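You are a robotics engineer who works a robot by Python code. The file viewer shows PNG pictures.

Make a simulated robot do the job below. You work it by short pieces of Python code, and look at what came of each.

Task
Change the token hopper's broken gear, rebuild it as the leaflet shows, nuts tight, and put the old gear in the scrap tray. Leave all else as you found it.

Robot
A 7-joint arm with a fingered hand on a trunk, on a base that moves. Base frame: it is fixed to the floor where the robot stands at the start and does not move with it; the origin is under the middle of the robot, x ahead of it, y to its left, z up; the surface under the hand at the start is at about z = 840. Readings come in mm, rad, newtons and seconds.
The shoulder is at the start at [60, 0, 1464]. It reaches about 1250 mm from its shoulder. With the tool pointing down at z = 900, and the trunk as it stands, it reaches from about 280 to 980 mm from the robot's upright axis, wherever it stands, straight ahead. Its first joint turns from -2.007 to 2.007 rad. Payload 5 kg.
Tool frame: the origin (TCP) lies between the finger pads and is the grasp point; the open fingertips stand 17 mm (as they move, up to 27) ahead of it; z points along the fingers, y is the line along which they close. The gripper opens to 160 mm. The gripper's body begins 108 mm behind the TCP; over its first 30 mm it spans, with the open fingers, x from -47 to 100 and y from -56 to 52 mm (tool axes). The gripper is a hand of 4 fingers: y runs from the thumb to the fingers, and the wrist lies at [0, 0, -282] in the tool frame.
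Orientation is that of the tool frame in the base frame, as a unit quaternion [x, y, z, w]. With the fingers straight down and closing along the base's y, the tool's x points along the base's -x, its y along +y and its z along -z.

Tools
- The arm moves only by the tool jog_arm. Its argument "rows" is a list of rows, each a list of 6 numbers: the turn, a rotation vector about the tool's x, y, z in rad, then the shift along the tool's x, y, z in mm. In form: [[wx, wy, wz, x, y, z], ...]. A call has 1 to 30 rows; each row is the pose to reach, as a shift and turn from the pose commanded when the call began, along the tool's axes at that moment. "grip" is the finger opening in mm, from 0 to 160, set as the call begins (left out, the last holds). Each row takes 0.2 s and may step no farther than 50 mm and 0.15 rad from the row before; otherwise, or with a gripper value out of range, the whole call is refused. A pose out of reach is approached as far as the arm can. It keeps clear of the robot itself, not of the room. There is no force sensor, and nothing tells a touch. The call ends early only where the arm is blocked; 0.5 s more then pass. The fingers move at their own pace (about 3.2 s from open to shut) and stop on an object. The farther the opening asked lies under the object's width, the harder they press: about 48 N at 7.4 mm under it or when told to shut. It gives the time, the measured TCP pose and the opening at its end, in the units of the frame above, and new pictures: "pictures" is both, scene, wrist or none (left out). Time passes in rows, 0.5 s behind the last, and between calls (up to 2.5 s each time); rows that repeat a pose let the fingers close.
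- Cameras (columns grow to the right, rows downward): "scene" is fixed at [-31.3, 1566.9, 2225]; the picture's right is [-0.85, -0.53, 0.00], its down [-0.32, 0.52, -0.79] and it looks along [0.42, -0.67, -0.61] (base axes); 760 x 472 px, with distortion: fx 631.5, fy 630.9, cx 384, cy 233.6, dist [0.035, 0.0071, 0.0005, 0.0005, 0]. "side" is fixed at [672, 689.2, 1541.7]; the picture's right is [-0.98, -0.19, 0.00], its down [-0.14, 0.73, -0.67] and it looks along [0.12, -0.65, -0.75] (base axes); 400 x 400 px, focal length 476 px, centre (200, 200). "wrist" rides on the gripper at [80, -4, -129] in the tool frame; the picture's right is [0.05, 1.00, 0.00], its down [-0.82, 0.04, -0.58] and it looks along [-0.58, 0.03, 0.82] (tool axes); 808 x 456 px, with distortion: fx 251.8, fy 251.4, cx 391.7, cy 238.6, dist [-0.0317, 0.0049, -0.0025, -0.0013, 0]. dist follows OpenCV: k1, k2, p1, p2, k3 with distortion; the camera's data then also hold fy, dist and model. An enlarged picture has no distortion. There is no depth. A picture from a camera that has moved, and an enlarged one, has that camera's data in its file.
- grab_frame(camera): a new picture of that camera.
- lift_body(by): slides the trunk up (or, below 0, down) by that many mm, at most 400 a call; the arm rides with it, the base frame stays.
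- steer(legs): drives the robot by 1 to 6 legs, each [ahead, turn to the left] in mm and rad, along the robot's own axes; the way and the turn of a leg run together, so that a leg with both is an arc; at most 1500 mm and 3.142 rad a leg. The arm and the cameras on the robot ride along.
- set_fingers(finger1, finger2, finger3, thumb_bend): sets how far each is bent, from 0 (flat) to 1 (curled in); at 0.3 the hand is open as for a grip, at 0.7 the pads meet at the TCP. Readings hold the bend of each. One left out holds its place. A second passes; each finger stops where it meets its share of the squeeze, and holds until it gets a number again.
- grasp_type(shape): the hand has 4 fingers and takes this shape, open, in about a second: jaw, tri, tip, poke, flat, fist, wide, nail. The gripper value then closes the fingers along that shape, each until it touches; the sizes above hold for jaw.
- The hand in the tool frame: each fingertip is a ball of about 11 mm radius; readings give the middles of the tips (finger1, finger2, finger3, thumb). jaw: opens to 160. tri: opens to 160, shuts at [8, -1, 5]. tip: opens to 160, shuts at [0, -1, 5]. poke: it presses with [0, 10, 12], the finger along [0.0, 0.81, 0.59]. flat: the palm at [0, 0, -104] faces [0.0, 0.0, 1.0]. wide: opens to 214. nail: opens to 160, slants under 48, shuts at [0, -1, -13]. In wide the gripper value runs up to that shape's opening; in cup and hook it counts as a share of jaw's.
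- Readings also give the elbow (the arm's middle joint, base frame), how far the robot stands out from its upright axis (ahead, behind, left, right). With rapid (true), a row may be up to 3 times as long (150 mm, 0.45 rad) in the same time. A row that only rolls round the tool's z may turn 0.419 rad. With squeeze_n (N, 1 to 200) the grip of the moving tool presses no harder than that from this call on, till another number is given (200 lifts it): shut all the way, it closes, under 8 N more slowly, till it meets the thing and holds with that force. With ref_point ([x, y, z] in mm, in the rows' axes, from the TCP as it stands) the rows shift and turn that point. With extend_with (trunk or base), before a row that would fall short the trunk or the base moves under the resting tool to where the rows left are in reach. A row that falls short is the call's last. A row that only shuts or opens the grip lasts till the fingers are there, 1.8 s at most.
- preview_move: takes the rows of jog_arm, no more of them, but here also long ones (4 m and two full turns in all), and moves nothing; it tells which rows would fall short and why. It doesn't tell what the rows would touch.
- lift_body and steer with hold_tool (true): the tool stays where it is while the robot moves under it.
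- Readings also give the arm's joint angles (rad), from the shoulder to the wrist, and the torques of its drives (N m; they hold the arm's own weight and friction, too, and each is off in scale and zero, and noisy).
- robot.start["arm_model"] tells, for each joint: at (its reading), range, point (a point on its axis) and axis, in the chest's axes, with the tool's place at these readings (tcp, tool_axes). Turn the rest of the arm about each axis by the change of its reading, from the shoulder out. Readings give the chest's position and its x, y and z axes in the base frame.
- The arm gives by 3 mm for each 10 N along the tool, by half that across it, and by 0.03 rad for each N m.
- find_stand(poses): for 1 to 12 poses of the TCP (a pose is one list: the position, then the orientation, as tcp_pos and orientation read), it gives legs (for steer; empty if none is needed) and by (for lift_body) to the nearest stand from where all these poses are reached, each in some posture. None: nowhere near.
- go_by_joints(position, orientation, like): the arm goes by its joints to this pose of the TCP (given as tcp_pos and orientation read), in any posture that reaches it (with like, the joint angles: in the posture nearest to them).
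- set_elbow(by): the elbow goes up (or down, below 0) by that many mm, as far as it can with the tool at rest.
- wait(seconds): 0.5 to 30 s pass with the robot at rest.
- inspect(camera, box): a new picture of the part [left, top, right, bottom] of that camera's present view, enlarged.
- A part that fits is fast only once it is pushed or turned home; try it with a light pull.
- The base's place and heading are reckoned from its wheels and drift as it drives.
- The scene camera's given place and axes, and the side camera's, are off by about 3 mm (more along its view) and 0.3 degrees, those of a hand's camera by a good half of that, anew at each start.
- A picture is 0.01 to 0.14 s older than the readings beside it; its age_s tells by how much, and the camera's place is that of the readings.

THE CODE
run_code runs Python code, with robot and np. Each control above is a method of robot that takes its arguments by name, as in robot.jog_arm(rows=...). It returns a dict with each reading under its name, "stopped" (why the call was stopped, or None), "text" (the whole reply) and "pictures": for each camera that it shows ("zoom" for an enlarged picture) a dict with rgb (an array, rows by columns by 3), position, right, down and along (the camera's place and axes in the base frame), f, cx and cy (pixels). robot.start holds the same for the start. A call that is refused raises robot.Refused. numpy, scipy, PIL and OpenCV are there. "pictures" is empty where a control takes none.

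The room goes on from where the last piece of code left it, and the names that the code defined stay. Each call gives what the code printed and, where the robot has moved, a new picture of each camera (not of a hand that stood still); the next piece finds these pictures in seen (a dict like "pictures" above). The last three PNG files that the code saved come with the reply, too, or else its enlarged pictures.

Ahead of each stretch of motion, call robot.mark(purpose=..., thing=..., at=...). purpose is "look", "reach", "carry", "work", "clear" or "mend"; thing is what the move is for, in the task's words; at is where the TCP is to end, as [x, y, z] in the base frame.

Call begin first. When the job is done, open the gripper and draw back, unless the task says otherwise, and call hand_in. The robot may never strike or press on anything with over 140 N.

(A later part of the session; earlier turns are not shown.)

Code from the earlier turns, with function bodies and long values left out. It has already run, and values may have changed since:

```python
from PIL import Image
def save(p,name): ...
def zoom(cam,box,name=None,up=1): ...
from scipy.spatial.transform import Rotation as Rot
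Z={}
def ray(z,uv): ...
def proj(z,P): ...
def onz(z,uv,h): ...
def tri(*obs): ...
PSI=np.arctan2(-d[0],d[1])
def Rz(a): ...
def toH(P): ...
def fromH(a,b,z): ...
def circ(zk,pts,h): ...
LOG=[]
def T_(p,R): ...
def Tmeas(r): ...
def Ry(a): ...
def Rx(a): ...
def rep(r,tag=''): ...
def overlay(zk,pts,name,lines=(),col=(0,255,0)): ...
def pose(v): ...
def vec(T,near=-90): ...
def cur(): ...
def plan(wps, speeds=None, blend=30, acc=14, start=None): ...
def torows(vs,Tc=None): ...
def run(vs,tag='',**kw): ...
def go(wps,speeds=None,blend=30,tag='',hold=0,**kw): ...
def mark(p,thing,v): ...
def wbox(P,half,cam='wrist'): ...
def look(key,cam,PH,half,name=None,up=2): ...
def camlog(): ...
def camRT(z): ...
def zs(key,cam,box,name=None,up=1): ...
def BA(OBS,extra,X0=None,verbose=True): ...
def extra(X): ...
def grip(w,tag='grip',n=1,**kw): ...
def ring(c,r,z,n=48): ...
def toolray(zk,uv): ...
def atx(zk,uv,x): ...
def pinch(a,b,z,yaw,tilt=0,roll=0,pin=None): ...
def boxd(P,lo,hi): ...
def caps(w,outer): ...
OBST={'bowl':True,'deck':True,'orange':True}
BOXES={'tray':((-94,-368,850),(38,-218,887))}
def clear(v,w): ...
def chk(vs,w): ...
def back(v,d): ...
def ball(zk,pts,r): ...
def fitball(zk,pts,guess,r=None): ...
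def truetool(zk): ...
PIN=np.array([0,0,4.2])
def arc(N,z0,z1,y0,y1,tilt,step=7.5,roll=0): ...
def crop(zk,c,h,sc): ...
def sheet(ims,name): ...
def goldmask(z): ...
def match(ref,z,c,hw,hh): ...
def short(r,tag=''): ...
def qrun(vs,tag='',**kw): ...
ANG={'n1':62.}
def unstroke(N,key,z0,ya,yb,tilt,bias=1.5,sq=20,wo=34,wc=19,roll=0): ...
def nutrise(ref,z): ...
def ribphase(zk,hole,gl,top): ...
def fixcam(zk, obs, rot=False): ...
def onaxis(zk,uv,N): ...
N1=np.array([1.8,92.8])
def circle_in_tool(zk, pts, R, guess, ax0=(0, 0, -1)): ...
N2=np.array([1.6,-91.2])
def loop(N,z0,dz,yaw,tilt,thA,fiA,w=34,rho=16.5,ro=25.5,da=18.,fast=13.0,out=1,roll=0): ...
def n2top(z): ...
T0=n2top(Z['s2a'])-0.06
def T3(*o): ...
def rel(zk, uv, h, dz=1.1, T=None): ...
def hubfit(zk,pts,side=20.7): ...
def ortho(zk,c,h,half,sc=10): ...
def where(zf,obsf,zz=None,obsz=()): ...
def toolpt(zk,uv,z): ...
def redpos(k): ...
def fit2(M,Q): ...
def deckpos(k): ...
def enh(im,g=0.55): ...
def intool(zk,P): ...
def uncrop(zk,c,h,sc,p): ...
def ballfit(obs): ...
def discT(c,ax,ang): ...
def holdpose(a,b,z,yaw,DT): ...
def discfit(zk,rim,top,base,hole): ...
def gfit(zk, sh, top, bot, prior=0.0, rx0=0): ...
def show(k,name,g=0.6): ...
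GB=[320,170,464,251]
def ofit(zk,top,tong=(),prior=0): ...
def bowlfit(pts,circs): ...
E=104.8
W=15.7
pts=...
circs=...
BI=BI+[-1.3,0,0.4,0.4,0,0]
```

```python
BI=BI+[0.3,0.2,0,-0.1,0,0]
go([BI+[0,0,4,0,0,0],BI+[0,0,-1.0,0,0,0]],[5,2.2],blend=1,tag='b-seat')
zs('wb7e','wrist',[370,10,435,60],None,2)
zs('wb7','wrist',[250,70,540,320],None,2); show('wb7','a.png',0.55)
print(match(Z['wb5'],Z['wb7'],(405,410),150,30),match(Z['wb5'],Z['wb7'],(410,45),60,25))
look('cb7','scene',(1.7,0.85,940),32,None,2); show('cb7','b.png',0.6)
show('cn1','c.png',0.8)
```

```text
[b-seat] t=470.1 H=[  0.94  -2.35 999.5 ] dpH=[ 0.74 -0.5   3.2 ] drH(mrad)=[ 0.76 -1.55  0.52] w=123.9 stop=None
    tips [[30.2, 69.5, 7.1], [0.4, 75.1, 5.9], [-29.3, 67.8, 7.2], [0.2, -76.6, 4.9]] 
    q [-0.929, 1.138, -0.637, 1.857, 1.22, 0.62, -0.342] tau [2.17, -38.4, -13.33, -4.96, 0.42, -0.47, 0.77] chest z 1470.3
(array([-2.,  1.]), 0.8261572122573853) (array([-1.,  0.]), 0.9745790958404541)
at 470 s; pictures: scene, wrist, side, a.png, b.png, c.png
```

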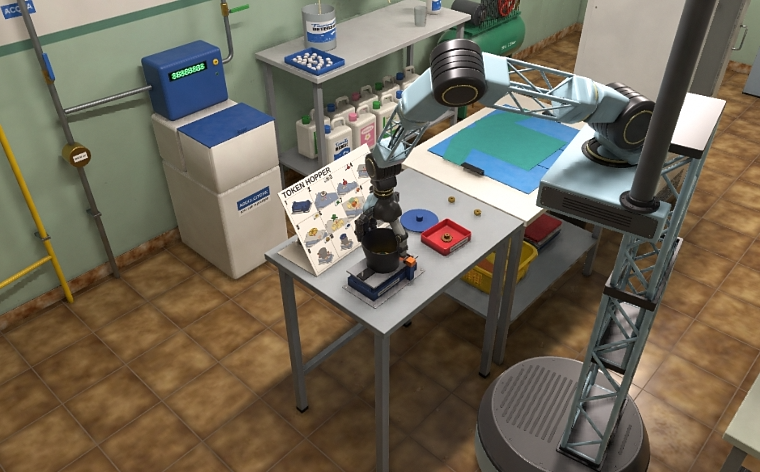

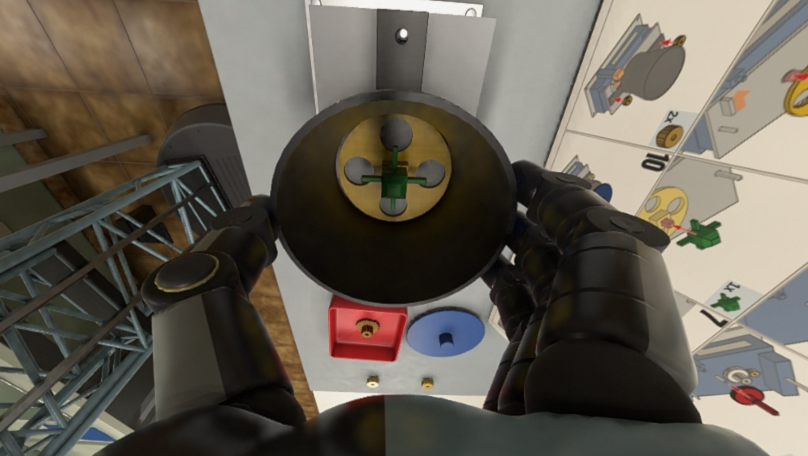

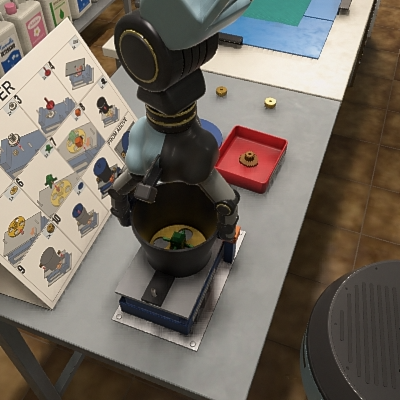

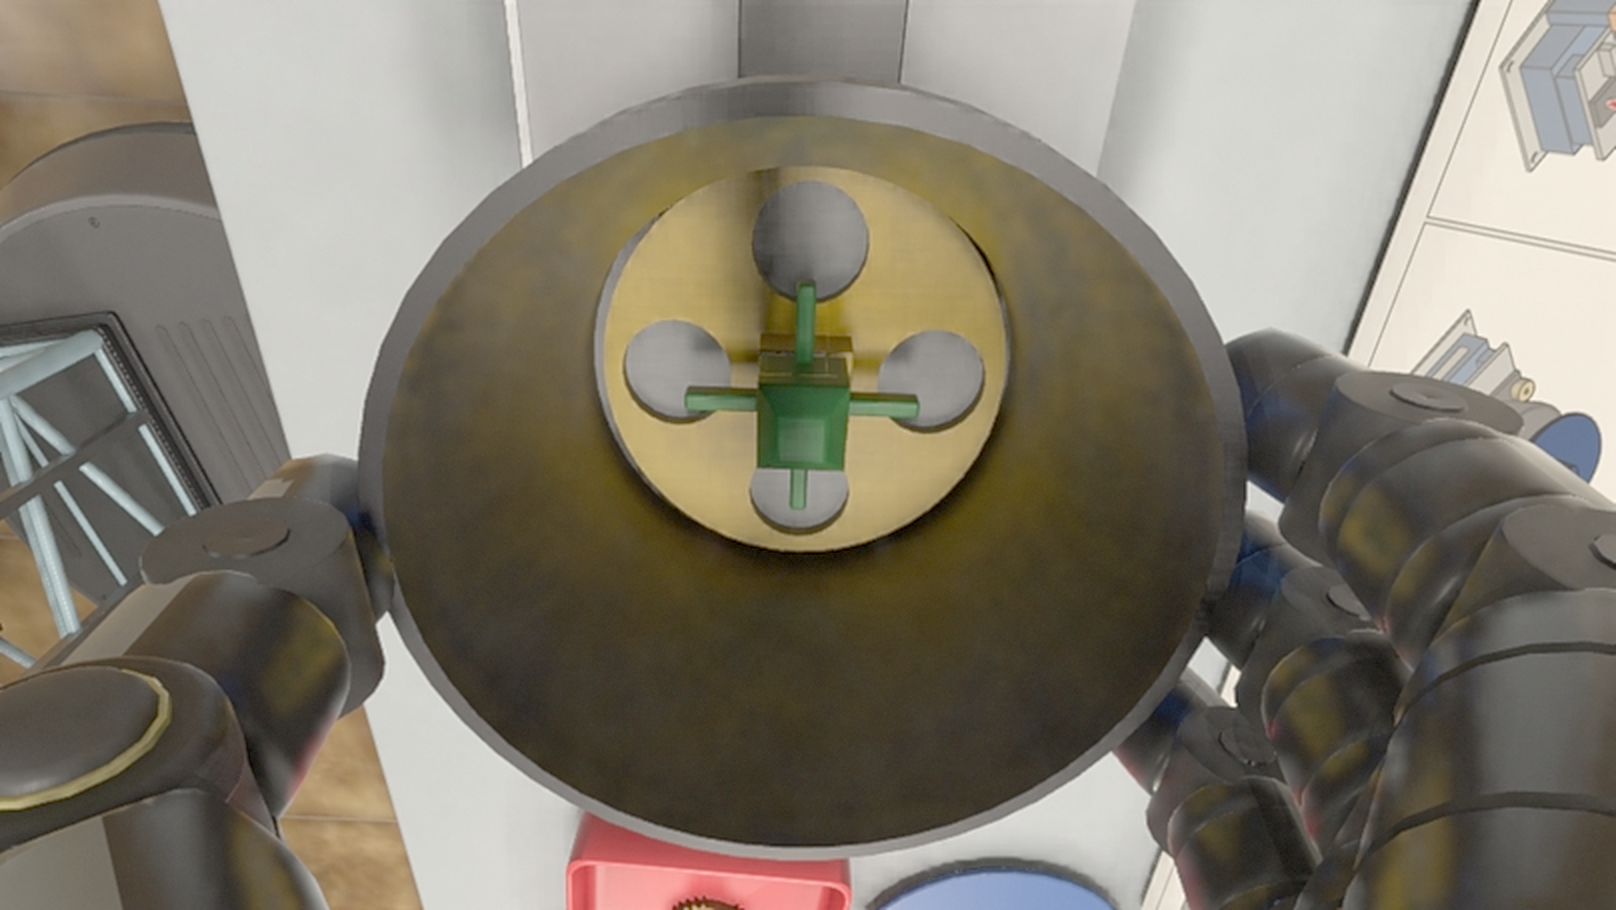

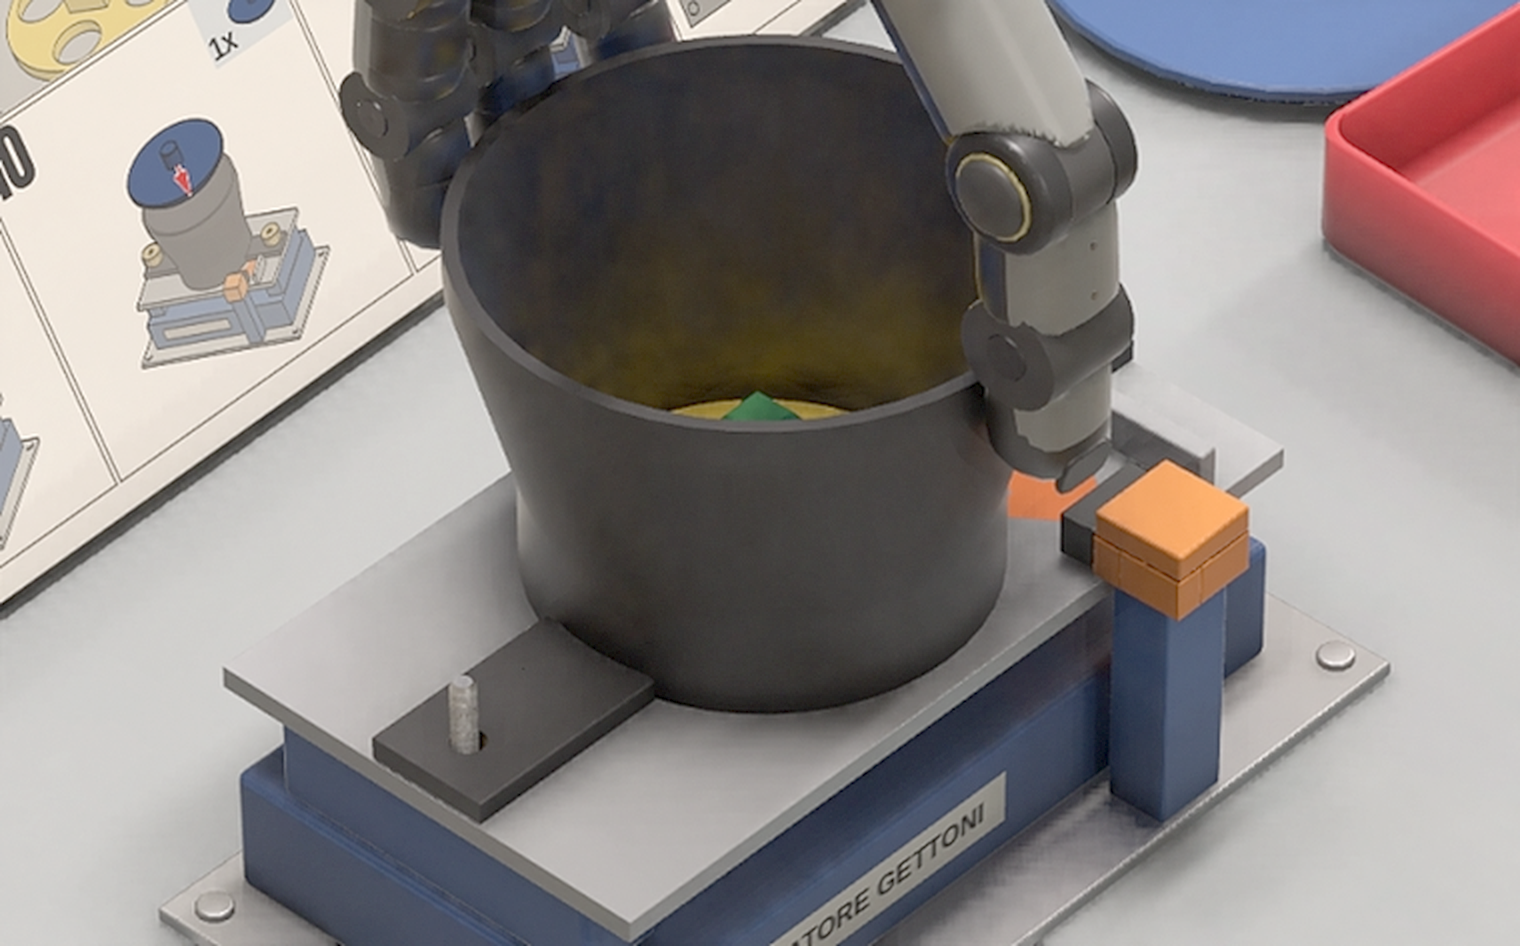

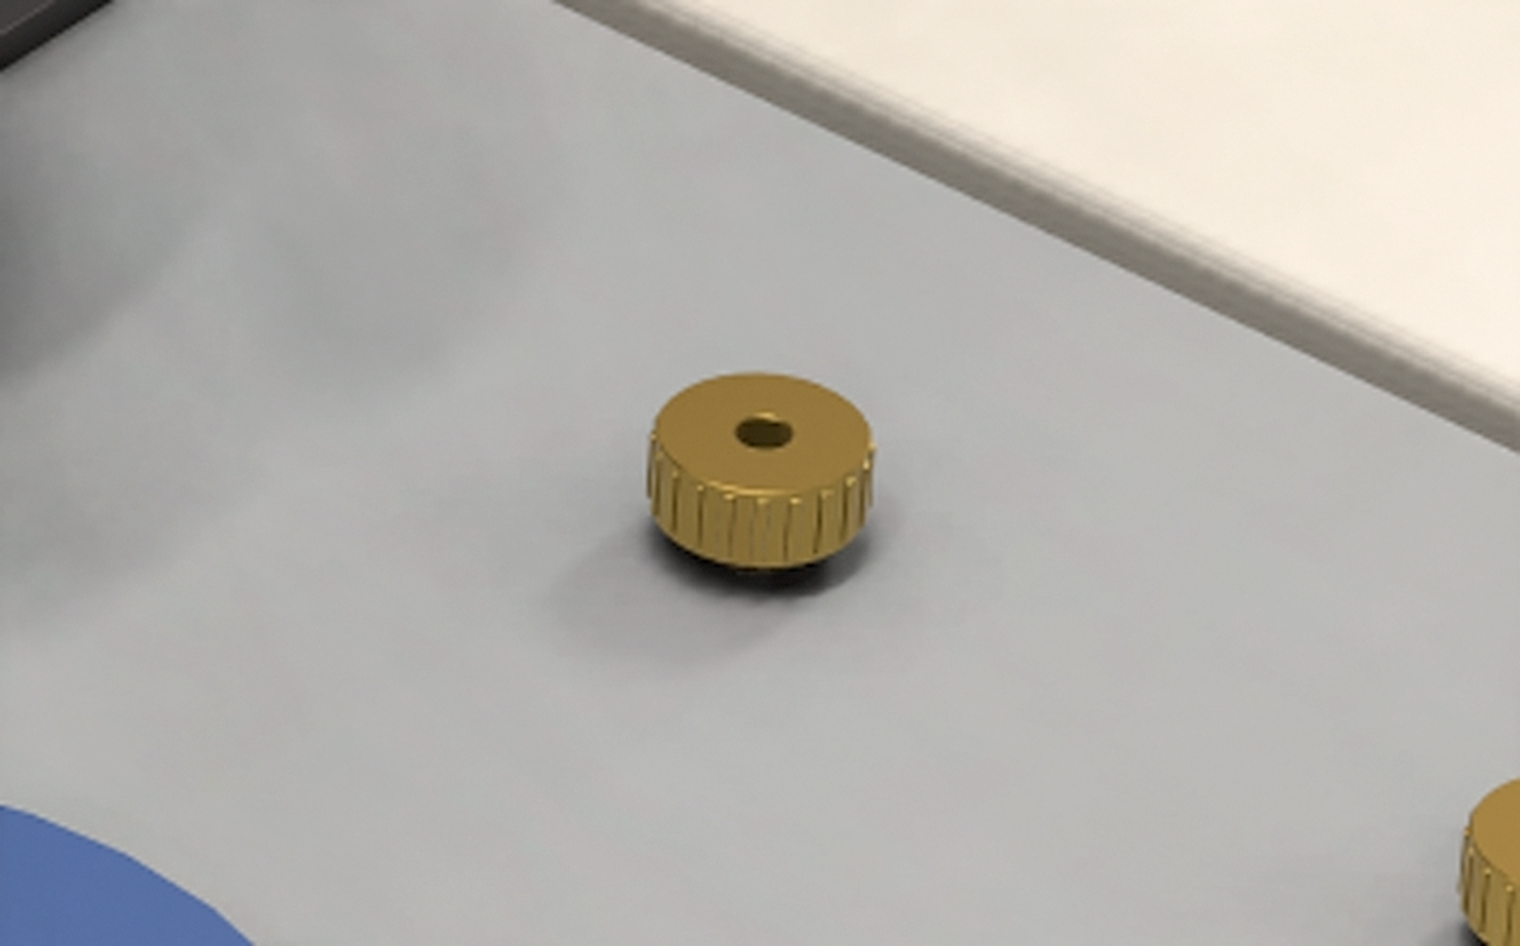

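```python
for i,l in enumerate(LOG[9:75],9):
    v=vec(l['Tc'],-90); p=toH((l['Tc']@np.r_[PIN,1])[:3]); dr=Rot.from_matrix(l['Tm'][:3,:3]@l['Tc'][:3,:3].T).as_rotvec()*1000
    print(i,l['tag'],l['r']['time_s'],p.round(1),v[3:].round(0),((l['Tm'][:3,3]-l['Tc'][:3,3])@Rz(PSI)).round(1),'drz',round(dr[2]),l['r']['gripper_width'],l['r']['joint torques'][6])
print(ANG,T0)
show('cn2','a.png',0.8)
print([k for k in Z])
```

```text
9 pre nut1 21.2 [  7.4 105.5 961.1] [-110.  -30.    0.] [ 1.1 -0.2 -0.6] drz -2 42.2 0.78
10 at nut1 22.3 [  1.6  92.9 936.5] [-110.  -30.    0.] [1.3 0.5 0.9] drz -2 33.6 0.83
11 pinch 23.6 [  1.6  92.9 936.5] [-110.  -30.    0.] [-0.4  0.1  1.4] drz -1 21.7 0.83
12 stroke1 26.0 [  1.6  92.9 937. ] [-44. -30.   0.] [ 0.4  0.3 -0. ] drz -8 21.6 0.65
13 back 29.7 [  1.6  92.9 936.5] [-112.  -30.    0.] [ 0.3 -1.   0.9] drz -4 36.3 0.79
14 turn 33.9 [  1.6  92.9 938. ] [-43. -30.   0.] [ 1.   0.4 -0.2] drz 0 24.3 0.81
15 back 37.6 [  1.6  92.9 936.7] [-112.  -30.    0.] [ 1.2  0.6 -0.6] drz -3 34.0 0.77
16 turn 41.2 [  1.6  92.9 938.2] [-43. -30.   0.] [ 2.1  0.3 -0.8] drz 1 21.8 0.86
17 back 44.9 [  1.6  92.9 936.9] [-112.  -30.    0.] [-0.7  0.8 -0.9] drz 1 34.8 0.76
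18 turn 48.5 [  1.6  92.9 938.9] [-43. -30.   0.] [-0.1  0.1 -1.5] drz -3 22.2 0.81
19 back 52.3 [  1.6  92.9 937. ] [-112.  -30.    0.] [0.4 0.  0.9] drz -4 34.6 0.78
20 turn 56.0 [  1.6  92.9 939. ] [-43. -30.   0.] [-0.2  0.1  0.7] drz -2 21.8 0.88
21 back 59.7 [  1.6  92.9 937.2] [-112.  -30.    0.] [ 0.4  1.1 -0.2] drz -3 34.8 0.76
22 turn 63.3 [  1.6  92.9 939.2] [-43. -30.   0.] [0.4 0.4 0.3] drz -1 22.6 0.83
23 back 67.0 [  1.6  92.9 937.4] [-112.  -30.    0.] [-0.5  0.7  1. ] drz -1 34.7 0.84
24 turn 70.7 [  1.6  92.9 939.4] [-43. -30.   0.] [0.  0.1 0.7] drz -1 23.3 0.83
25 back 74.5 [  1.6  92.9 937.6] [-112.  -30.    0.] [-0.4  0.2  0.5] drz -3 35.4 0.76
26 turn 78.4 [  1.6  92.9 939.6] [-43. -30.   0.] [ 0.6 -0.1 -0.4] drz -1 22.7 0.82
27 back 82.1 [  1.6  92.9 937.8] [-112.  -30.    0.] [0.2 0.7 1.3] drz -1 34.9 0.8
28 turn 85.8 [  1.6  92.9 939.8] [-43. -30.   0.] [-0.2  0.2 -0.2] drz 0 20.4 0.81
29 back 89.5 [  1.6  92.9 938. ] [-112.  -30.    0.] [0.6 0.3 1. ] drz -2 34.5 0.79
30 turn 93.2 [  1.6  92.9 940. ] [-43. -30.   0.] [ 0.4  0.1 -0. ] drz -4 22.2 0.83
31 back 97.1 [  1.6  92.9 938.2] [-112.  -30.    0.] [0.6 0.8 1. ] drz -2 33.3 0.77
32 turn 100.7 [  1.6  92.9 940.2] [-43. -30.   0.] [ 0.  -0.3  0.5] drz 0 22.7 0.79
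33 back 104.4 [  1.6  92.9 937.2] [-112.  -30.    0.] [ 0.3 -0.9  2.2] drz -5 34.2 0.79
34 turn 108.0 [  1.6  92.9 939.2] [-43. -30.   0.] [ 0.3 -0.1  0.3] drz 5 21.2 0.83
35 back 111.7 [  1.6  92.9 937.4] [-112.  -30.    0.] [ 2.3 -0.8  0.9] drz 5 33.5 0.78
36 turn 115.2 [  1.6  92.9 939.4] [-43. -30.   0.] [ 0.2  0.8 -0.3] drz -3 23.4 0.8
37 back 118.9 [  1.6  92.9 937.5] [-112.  -30.    0.] [-0.3 -0.2  0.3] drz 0 32.8 0.76
38 turn 122.6 [  1.6  92.9 939.5] [-43. -30.   0.] [-0.6 -0.4 -0.4] drz -1 21.3 0.77
39 back 126.3 [  1.6  92.9 937.7] [-112.  -30.    0.] [ 0.8 -1.   1.8] drz -7 35.5 0.78
40 turn 130.2 [  1.6  92.9 939.7] [-43. -30.   0.] [-0.   0.4  0.8] drz -2 23.0 0.8
41 back 133.9 [  1.6  92.9 937.9] [-112.  -30.    0.] [ 0.3 -0.1  2. ] drz 0 34.3 0.79
42 turn 137.6 [  1.6  92.9 939.9] [-43. -30.   0.] [-0.7 -0.8  0.4] drz -2 21.6 0.78
43 back 141.5 [  1.6  92.9 938. ] [-112.  -30.    0.] [1.  1.1 2.6] drz 2 34.0 0.77
44 turn 145.0 [  1.6  92.9 940. ] [-43. -30.   0.] [0.2 0.3 1. ] drz -2 23.2 0.84
45 back 148.7 [  1.6  92.9 938.2] [-112.  -30.    0.] [-0.6  1.2  0.7] drz 0 33.9 0.79
46 turn 152.4 [  1.6  92.9 940.2] [-43. -30.   0.] [0.9 0.2 0.7] drz -4 20.9 0.79
47 to loop 156.2 [  2.7 115.4 937.8] [-90. -30.   0.] [ 0.9 -0.5  2. ] drz 1 35.7 0.75
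48 loop 161.2 [  2.7 115.4 938.8] [-90. -30.   0.] [ 1.2 -0.6  1.5] drz 1 33.5 0.8
49 loop a 162.6 [ 13.4  99.9 937.7] [-90. -30.   0.] [-0.4  3.2  1.7] drz -1 35.2 0.7
50 loop b 163.4 [ 12.1  90.6 937.8] [-90. -30.   0.] [-2.   1.7  2.8] drz -3 34.8 0.76
51 loop c 167.5 [  2.7 115.4 938.5] [-90. -30.   0.] [0.1 0.  3.3] drz 1 32.5 0.84
52 loop 173.0 [  3.  115.8 937.7] [-90. -30.   0.] [-0.1  0.8 -0.1] drz -2 32.4 0.79
53 loop 178.4 [  3.  115.8 938.7] [-90. -30.   0.] [ 0.2  0.7 -1. ] drz -2 33.8 0.8
54 centre 179.4 [  1.8  92.8 938.3] [-90. -30.   0.] [-0.3 -0.8  0.4] drz -4 33.9 0.87
55 pull 182.1 [  1.8  92.8 941.3] [-65. -30.   0.] [0.5 1.2 2. ] drz -4 21.4 0.86
56 pivot 183.7 [  1.8  92.8 941.3] [-80.  -4.   0.] [0.8 1.4 0.9] drz 0 20.1 0.77
57 lift 184.7 [  1.8  92.8 957. ] [-80.  -4.   0.] [1.4 0.4 0. ] drz 0 20.2 0.8
58 nut1 down 189.3 [ 104.6 -498.3  863.9] [-90.  -7.  -3.] [ 0.2 -0.9  2.1] drz -2 20.8 0.8
59 release 190.8 [ 104.6 -498.3  863.9] [-90.  -7.  -3.] [-0.2 -1.1  3.1] drz -2 42.2 0.85
60 pre nut2 194.2 [   2.  -105.4  961.5] [-89.  30.   0.] [1.1 0.6 2. ] drz -2 34.4 0.67
61 at nut2 195.1 [  1.6 -91.2 936.6] [-89.  30.   0.] [ 0.2 -1.5  2.6] drz 1 33.0 0.69
62 pinch 196.4 [  1.6 -91.2 936.6] [-89.  30.   0.] [-0.4  0.1  1.8] drz 1 24.9 0.69
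63 stroke n2 197.9 [  1.6 -91.2 936.8] [-66.  30.   0.] [ 0.1 -0.3  1.8] drz -6 24.8 0.65
64 to loop 201.0 [   2.7 -114.8  940. ] [-90.  30.   3.] [0.2 0.2 0.5] drz 2 34.5 0.77
65 loop 206.1 [   2.7 -114.8  940.3] [-90.  30.   3.] [ 0.8 -0.3  0.6] drz -5 32.6 0.74
66 loop 211.1 [   2.7 -114.8  941.9] [-90.  30.   2.] [-1.4  0.9  1.7] drz -1 32.7 0.72
67 loop 216.1 [   2.7 -114.8  942.2] [-90.  30.   2.] [-0.3 -1.6  0.5] drz -1 33.0 0.7
68 loop 221.2 [   2.7 -114.8  942.6] [-90.  30.   2.] [ 1.9 -0.8  3.7] drz -1 33.2 0.71
69 loop 226.2 [   2.7 -114.8  943. ] [-90.  30.   2.] [1.6 0.4 1.8] drz -1 33.4 0.71
70 loop 231.2 [   2.7 -114.8  943.4] [-90.  30.   2.] [0.5 1.  0.1] drz -1 33.2 0.68
71 half loop 235.3 [  1.6 -91.2 940. ] [-88.   7.  -2.] [ 0.  -0.2  1. ] drz -3 34.0 0.73
72 pull 237.8 [  1.6 -91.2 944. ] [-83.   7.  -2.] [-0.2 -0.4  0.2] drz -2 23.6 0.81
73 nut2 down 241.4 [ -16.  -498.   863.6] [-55.   7.  -2.] [ 0.5 -0.5  2.5] drz -9 23.6 0.67
74 release 243.5 [ -16.  -498.   863.6] [-55.   7.  -2.] [ 1.4 -0.9  1.6] drz 2 40.5 0.76
{'n1': 1235.0} -9.295029707498887
['sc_h', 'si_h', 'w_all', 'sc_g', 'si_g', 'sc_t', 'sc_hand', 'si_hand', 'w_full', 'si_full', 'w1a', 'w1b', 'w2', 'sc2', 'si2', 'w2a', 'w2b', 'w2c', 'w3', 'sc3', 'si3', 'w4', 'sc4', 'si4', 'w5', 'w5a', 'sc5', 'w6a', 'w6b', 'w6c', 'n1ref', 'n1_0', 'n1_1', 'n1_x', 'n1ref2', 'ra', 'rb', 'pa', 'pb', 'pc', 'w7', 'sc7', 'w7in', 'w7o', 'si7', 'w8a', 'w8b', 'w8c', 'n2a', 's2a', 'n2b', 's2b', 'wg', 'w9', 'sc9', 'wb0', 'wb0e', 'wb1e', 'scb1', 'scb2', 'sch', 'sih', 'wbp', 'wo1', 'wo1f', 'wo2', 'wo3', 'sco', 'wo4', 'wo5', 'wg1', 'wg1f', 'wg2', 'sg2', 'sg3', 'wg3', 'wg4', 'sg4', 'sg5', 'wg5', 'wg6', 'wy1', 'wy1f', 'sy1', 'wy2', 'sy2', 'wy3', 'sy3', 'wy4', 'sy4', 'wy5', 'sy5', 'cy5', 'wt1', 'wd1', 'wd1c', 'sd1', 'cd1',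 'wd2', 'sd2', 'cd2', 'wd3', 'cd3', 'wd4', 'cd4', 'sn', 'cn', 'wn', 'sd5', 'cd5', 'wd5', 'sgear', 'cgear', 'sd6', 'cd7', 'wd7', 'wr1', 'wr1f', 'sng', 'cng', 'wr2', 'wr3', 'cr3', 'wr4', 'cr4', 'sr4', 'lf3', 'lf3s', 'wr5', 'cr5', 'wr6', 'wq1', 'wq1f', 'wq2', 'wq2f', 'wq3', 'wq4', 'sq4', 'wq5', 'sq5', 'wq6', 'wn1', 'sq7', 'wn2', 'wn3', 'wn4', 'wi1', 'wi1f', 'ci1', 'si1', 'wi2', 'ci2', 'wi3', 'ci3', 'wr7', 'ci4', 'wr8', 'wr9', 'wr10', 'wr10f', 'cr10', 'wr11', 'wr11f', 'cwr11', 'wr12', 'wr13', 'cr13', 'wr14', 'wd8', 'cgear2', 'sgear2', 'wd9', 'wd9e', 'cd9', 'sd9', 'wd10', 'wd10e', 'cwd10', 'swd10', 'wd11', 'wd12', 'wd12e', 'cwd12', 'swd12', 'wy6', 'cy6', 'sy6', 'wy7', 'wy8', 'wy9', 'wy10', 'wy11', 'wy11f', 'cy11', 'wy12', 'cy12', 'wy13', 'cy13', 'cg7', 'wg7', 'wy14', 'cy14', 'wg8', 'cy15', 'cg8', 'wg9', 'wg10', 'cg10', 'wg11', 'wg12', 'cg12', 'sg12', 'wg12b', 'wg13', 'cg13', 'wg14', 'wg15', 'wg16', 'wg17', 'cg17', 'sg17', 'wg17f', 'wg18', 'wg19', 'cg19', 'co6', 'wo6', 'cpeg', 'speg', 'wo7', 'cg20', 'wo8', 'wo9', 'co9', 'so9', 'wo9s', 'wo10', 'wo11', 'co11', 'sbw', 'cbw', 'co12', 'wb2', 'cn1', 'cn2', 'clid', 'wn2p', 'wb3e', 'wb4e', 'cb4', 'sb4', 'wb4', 'cb4b', 'sb4b', 'wb5e', 'cb5', 'sb5', 'wb5', 'wb5E', 'cb5b', 'wb6e', 'wb6', 'cb6b', 'wb7e', 'wb7', 'cb7']
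at 470 s; pictures: a.png
```

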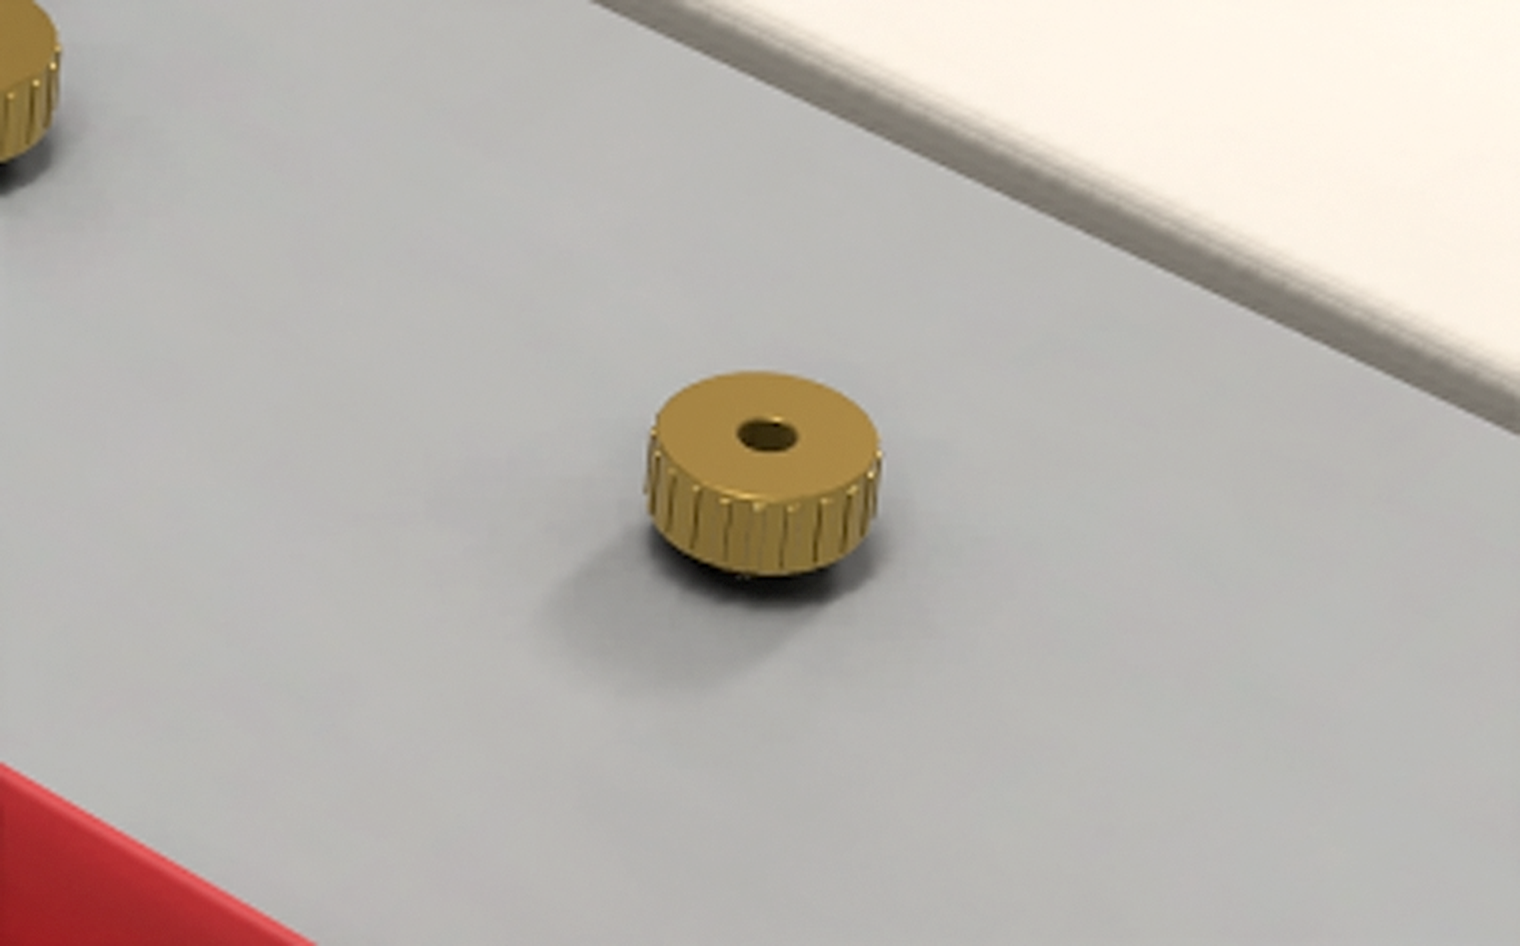

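```python
print('nut1',toH(onz('cn1',(764,431),867.3)).round(2),'nut2',toH(onz('cn2',(768,434),867.3)).round(2),T3(('cn2',(768,434)),('wn2p',(733,522))), toH(onz('wn2p',(733,522),867.3)).round(2))
OBST['bowl']=True; BOXES.pop('bowl',None)
st=BOXES.pop('stud1'),BOXES.pop('stud2')
for N,sg in ((N1,-1),(N2,1)):
    for tilt in (4,7,10,14,30):
        print(N,sg*tilt,[ (y,)+tuple(np.round(clear(pinch(*N,941.5,y,sg*tilt,-3),22)[[0,2,3,4]],0).astype(int).tolist()) for y in (-120,-110,-100,-90,-80,-70,-60,-50)])
for tilt in (4,7,10,14): print(tilt,clear(pinch(105,-497,864.7,-80,-tilt,-3),22)[5].round(1))
```

```text
nut1 [ 105.83 -498.52  867.3 ] nut2 [ -15.7  -497.11  867.3 ] (array([ -15.9, -497.1,  867.6]), np.float64(0.2)) [ -16.36 -497.48  867.3 ]
[ 1.8 92.8] -4 [(-120, -13, 118, 121, 86), (-110, -10, 133, 137, 83), (-100, 2, 129, 153, 82), (-90, 12, 124, 159, 85), (-80, 20, 118, 155, 85), (-70, 10, 111, 149, 86), (-60, 1, 103, 141, 90), (-50, -9, 95, 132, 97)]
[ 1.8 92.8] -7 [(-120, -13, 118, 122, 85), (-110, -7, 133, 138, 81), (-100, 5, 129, 153, 81), (-90, 15, 125, 159, 85), (-80, 22, 119, 155, 86), (-70, 14, 112, 150, 87), (-60, 4, 104, 142, 91), (-50, -6, 96, 134, 98)]
[ 1.8 92.8] -10 [(-120, -12, 118, 123, 83), (-110, -3, 133, 138, 80), (-100, 8, 129, 154, 80), (-90, 18, 125, 159, 84), (-80, 23, 120, 155, 87), (-70, 16, 114, 151, 88), (-60, 7, 106, 144, 92), (-50, -3, 98, 136, 100)]
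[ 1.8 92.8] -14 [(-120, -12, 119, 123, 82), (-110, 1, 133, 139, 79), (-100, 12, 129, 155, 79), (-90, 22, 125, 159, 82), (-80, 24, 121, 155, 88), (-70, 18, 115, 152, 89), (-60, 10, 108, 146, 94), (-50, 0, 100, 138, 102)]
[ 1.8 92.8] -30 [(-120, -2, 123, 129, 75), (-110, 12, 133, 144, 73), (-100, 24, 129, 159, 73), (-90, 27, 125, 159, 77), (-80, 24, 121, 155, 85), (-70, 20, 118, 152, 95), (-60, 17, 113, 148, 101), (-50, 11, 106, 144, 111)]
[  1.6 -91.2] 4 [(-120, 1, 18, 2, 90), (-110, 10, 19, 2, 86), (-100, 19, 22, 2, 85), (-90, 12, 25, 4, 86), (-80, 1, 30, 6, 83), (-70, -10, 34, 9, 83), (-60, -13, 38, 12, 86), (-50, -13, 42, 16, 93)]
[  1.6 -91.2] 7 [(-120, 4, 18, 2, 91), (-110, 14, 19, 2, 87), (-100, 22, 22, 2, 86), (-90, 15, 26, 4, 85), (-80, 5, 30, 6, 81), (-70, -7, 34, 9, 82), (-60, -13, 38, 12, 85), (-50, -13, 42, 16, 91)]
[  1.6 -91.2] 10 [(-120, 7, 18, 2, 92), (-110, 16, 20, 2, 88), (-100, 23, 22, 2, 87), (-90, 18, 26, 4, 84), (-80, 8, 30, 6, 80), (-70, -4, 35, 9, 80), (-60, -12, 38, 12, 84), (-50, -13, 42, 16, 90)]
[  1.6 -91.2] 14 [(-120, 10, 18, 2, 94), (-110, 18, 20, 2, 90), (-100, 24, 23, 2, 88), (-90, 22, 27, 4, 83), (-80, 12, 31, 6, 79), (-70, 0, 35, 9, 79), (-60, -12, 38, 12, 82), (-50, -13, 42, 16, 88)]
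[  1.6 -91.2] 30 [(-120, 17, 17, 2, 101), (-110, 20, 20, 2, 95), (-100, 24, 24, 2, 84), (-90, 27, 28, 4, 77), (-80, 24, 31, 6, 73), (-70, 12, 35, 9, 73), (-60, -2, 38, 12, 75), (-50, -12, 42, 15, 81)]
4 2.5
7 1.7
10 0.2
14 -1.9
at 470 s; pictures: none, as the robot has not moved
```

```python
NP1=np.array([105.6,-498.4]); NP2=np.array([-15.9,-497.2])
c=cur(); c1=c+[0,0,2.2,0,0,0]
mark('clear','bowl',c1+[0,0,52,0,0,0])
run([c+[0,0,1.2,0,0,0],c1,c1,c1],'b-release',grip=154)
go([c1+[0,0,52,0,0,0]],[22],tag='b-clear')
r=robot.grasp_type(shape='tip'); rep(r,'tip')
P1=pinch(*NP1,863.7,-70,-6,-3,pin=(1.2,-0.6,3.5))
vs=plan([(15,-90,1060,-86,-1,0),(100,-470,960,-72,-5,-2),P1+[0,0,40,0,0,0],P1+[0,0,14,0,0,0]],[40,46,35,14],blend=[50,40,14])
chk(vs,160); chk(vs,40)
mark('reach','first nut',P1)
run(vs,'n1-hover',grip=38)
zs('wn5','wrist',GB,None,2); show('wn5','a.png',0.7)
look('cb8','scene',(1.7,0.85,940),32,None,2); show('cb8','b.png',0.6)
```

```text
[b-release] t=471.4 H=[  0.54  -2.43 999.6 ] dpH=[ 0.34 -0.58  1.1 ] drH(mrad)=[ 2.04 -0.01  0.52] w=146.1 stop=None
    tips [[29.3, 86.5, 5.6], [0.2, 88.5, 5.8], [-29.6, 86.2, 6.1], [0.1, -89.3, 3.8]] 
    q [-0.929, 1.134, -0.637, 1.861, 1.218, 0.62, -0.342] tau [1.18, -40.89, -13.7, -4.46, 0.56, -0.21, 0.72] chest z 1470.2
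[b-clear] t=472.7 H=[   0.2    -1.68 1051.  ] dpH=[-0.    0.17  0.5 ] drH(mrad)=[ 0.76 -1.55  0.52] w=153.3 stop=None
    tips [[29.8, 87.4, 5.9], [-0.2, 88.4, 6.0], [-29.9, 86.4, 6.2], [-0.3, -90.3, 3.7]] 
    q [-0.97, 1.063, -0.7, 1.895, 1.157, 0.67, -0.298] tau [1.81, -39.33, -14.66, -5.37, 0.36, -0.21, 0.71] chest z 1471.8
[tip] t=473.6 H=[   0.49   -2.13 1050.9 ] dpH=[ 0.29 -0.28  0.4 ] drH(mrad)=[ 0.76 -1.55  0.52] w=159.0 stop=None
    tips [[29.8, 122.9, -13.5], [0.4, 91.0, 5.4], [-29.9, 122.5, -12.4], [0.4, -93.1, 4.0]] 
    q [-0.97, 1.065, -0.7, 1.895, 1.155, 0.67, -0.298] tau [1.28, -39.35, -13.94, -5.71, 0.44, -0.15, 0.78] chest z 1471.8
16 rows; clearance bowl,deck,orange,rib,leaflet,table,boxes [ 30.7 119.  101.6 115.4  58.2  11.4  87.4] [ 0  4  1  2  9 15  9]
16 rows; clearance bowl,deck,orange,rib,leaflet,table,boxes [ 27.4 113.2 103.9 113.4  58.2  14.5  85.6] [ 0  0  0  2  9 15  9]
[n1-hover] t=477.3 H=[ 106.74 -499.45  881.6 ] dpH=[ 0.46 -0.41  0.27] drH(mrad)=[ 4.49  3.84 -1.39] w=37.6 stop=None
    tips [[29.5, 123.9, -15.0], [0.4, 28.6, 7.7], [-30.3, 125.3, -14.0], [0.4, -32.5, 4.6]] 
    q [-0.019, 1.302, -0.489, 1.78, 1.553, 0.387, -1.803] tau [1.59, -41.42, -11.95, -3.13, 0.53, -0.23, 0.78] chest z 1471.7
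at 477 s; pictures: scene, wrist, side, a.png, b.png
```

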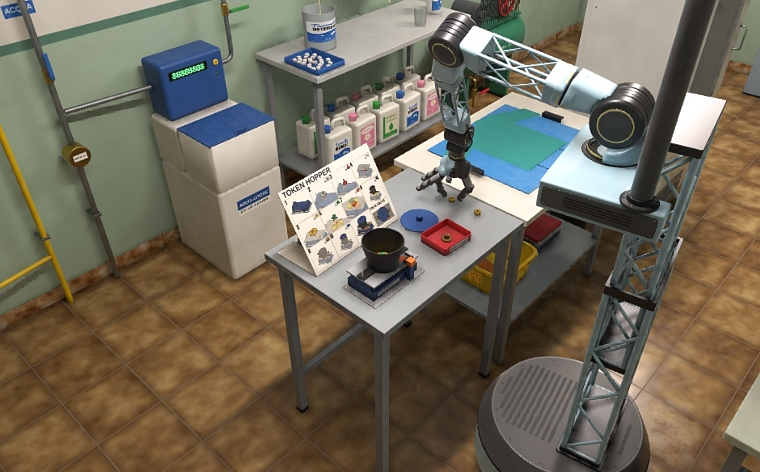

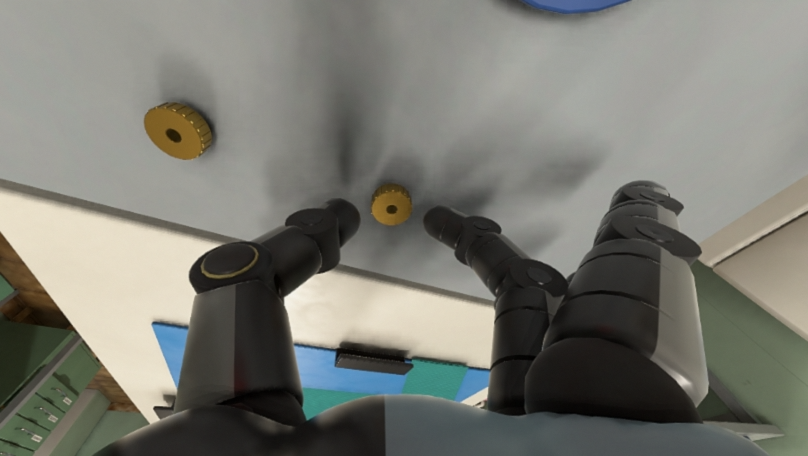

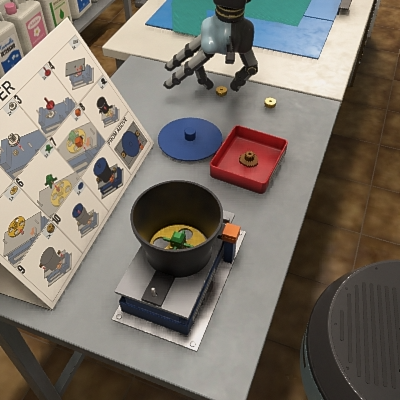

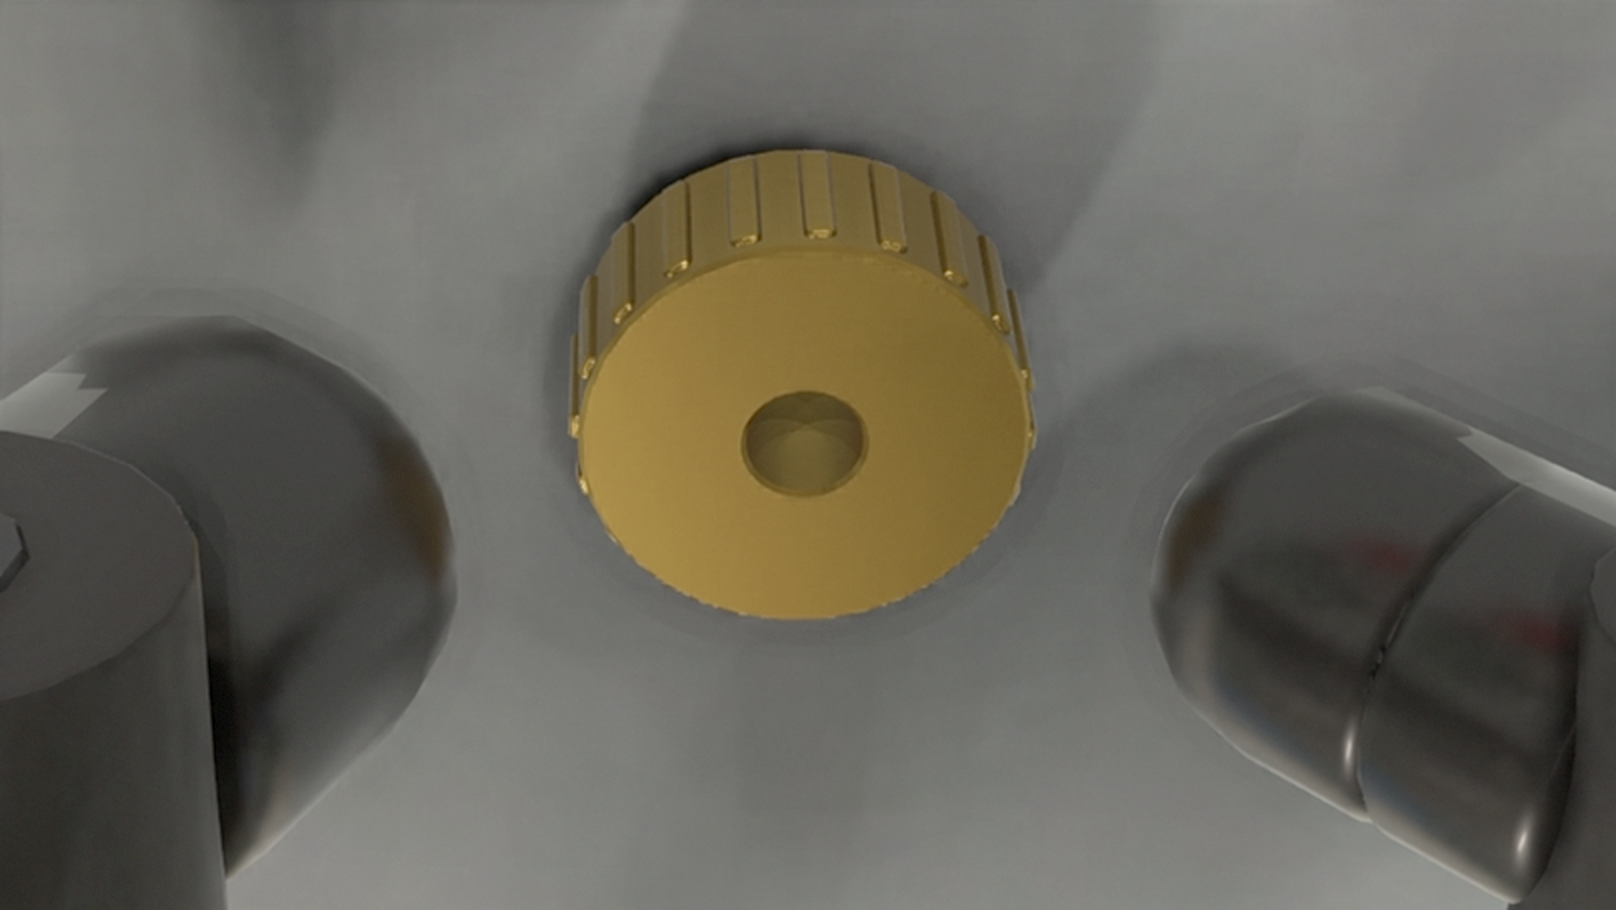

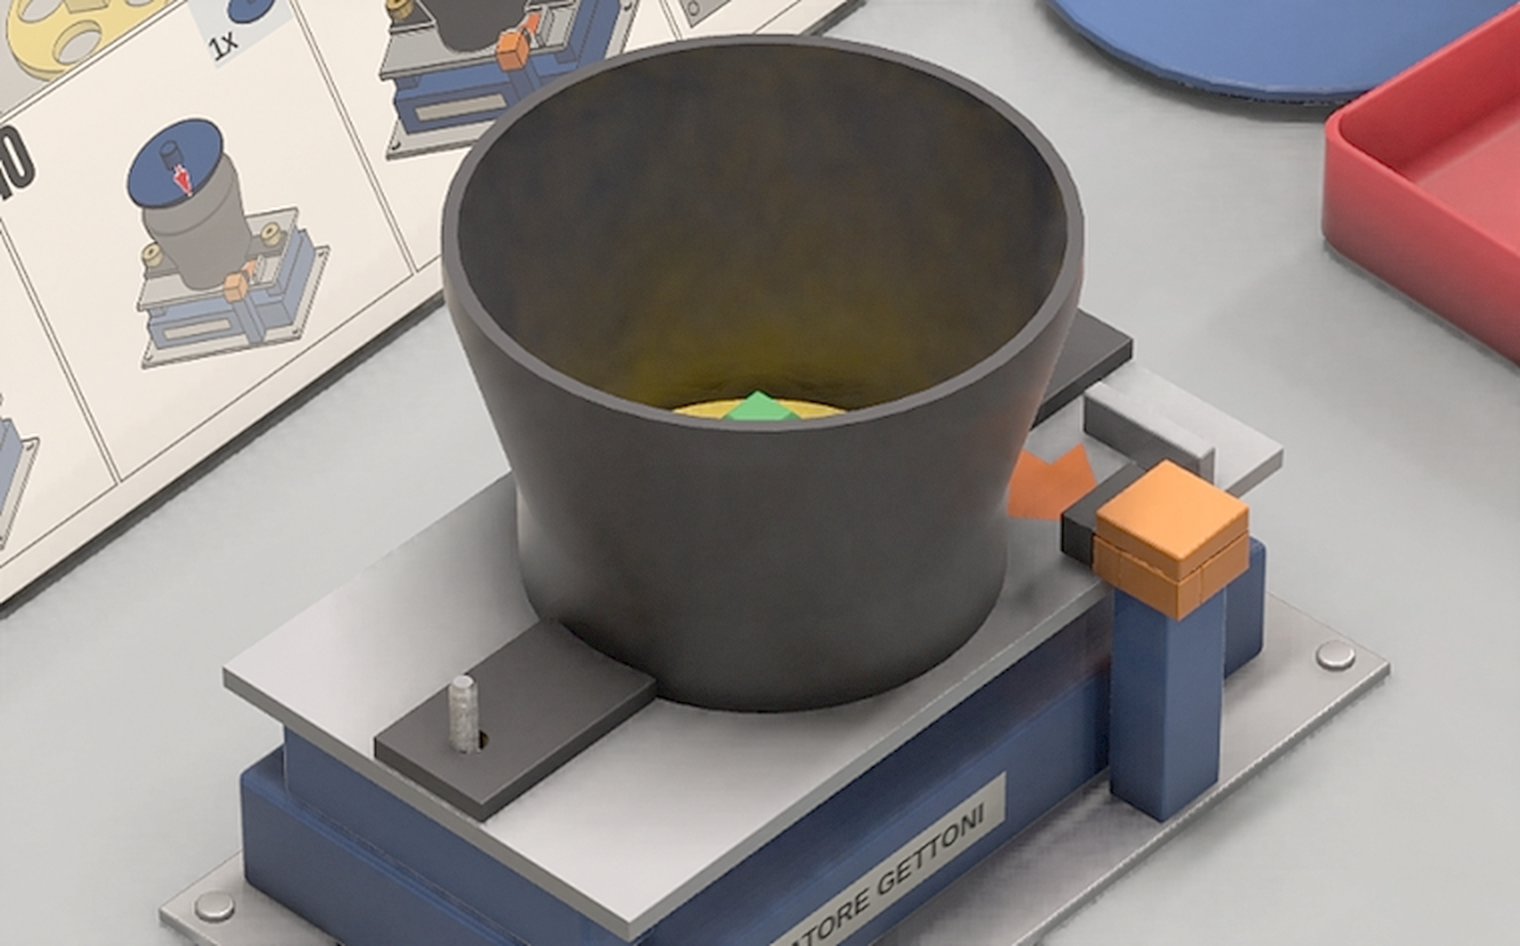

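```python
rim=[(579,443),(600,352),(680,277),(805,246),(930,277),(1005,345),(1031,443),(1000,530),(920,592),(805,619),(690,597),(610,532)]
print([circ('wn5',rim,h) for h in (867.3,)], vec(truetool('wn5'),-70).round(2), cur().round(2))
for dz in (0,0.5,1,1.5):
    Pp=np.array([rel('wn5',p,867.3,dz)[:2] for p in rim]); A=np.c_[2*Pp,np.ones(len(Pp))]; s=np.linalg.lstsq(A,(Pp**2).sum(1),rcond=None)[0]; print(dz,s[:2].round(2),np.sqrt(s[2]+s[0]**2+s[1]**2).round(2))
print(circ('cn1',[(654,432),(690,388),(760,372),(835,388),(874,435),(840,478),(765,494),(690,477)],867.3))
ims=[Image.fromarray(np.asarray(Z[k]['rgb']).astype(np.uint8)) for k in ('w8a','w8b')]
sheet([enh(i,0.7) for i in ims],'cmp.png')
```

```text
[(array([ 107.42, -498.8 ]), np.float64(12.960872595826922))] [ 107.38 -500.22  882.13  -70.12   -5.86   -3.13] [ 106.27 -499.03  881.33  -70.     -6.     -3.  ]
0 [ 106.03 -497.17] 12.89
0.5 [ 106.19 -497.48] 12.94
1 [ 106.35 -497.79] 12.99
1.5 [ 106.51 -498.1 ] 13.04
(array([ 105.58, -498.19]), np.float64(13.058917957649106))
at 477 s; pictures: cmp.png
```

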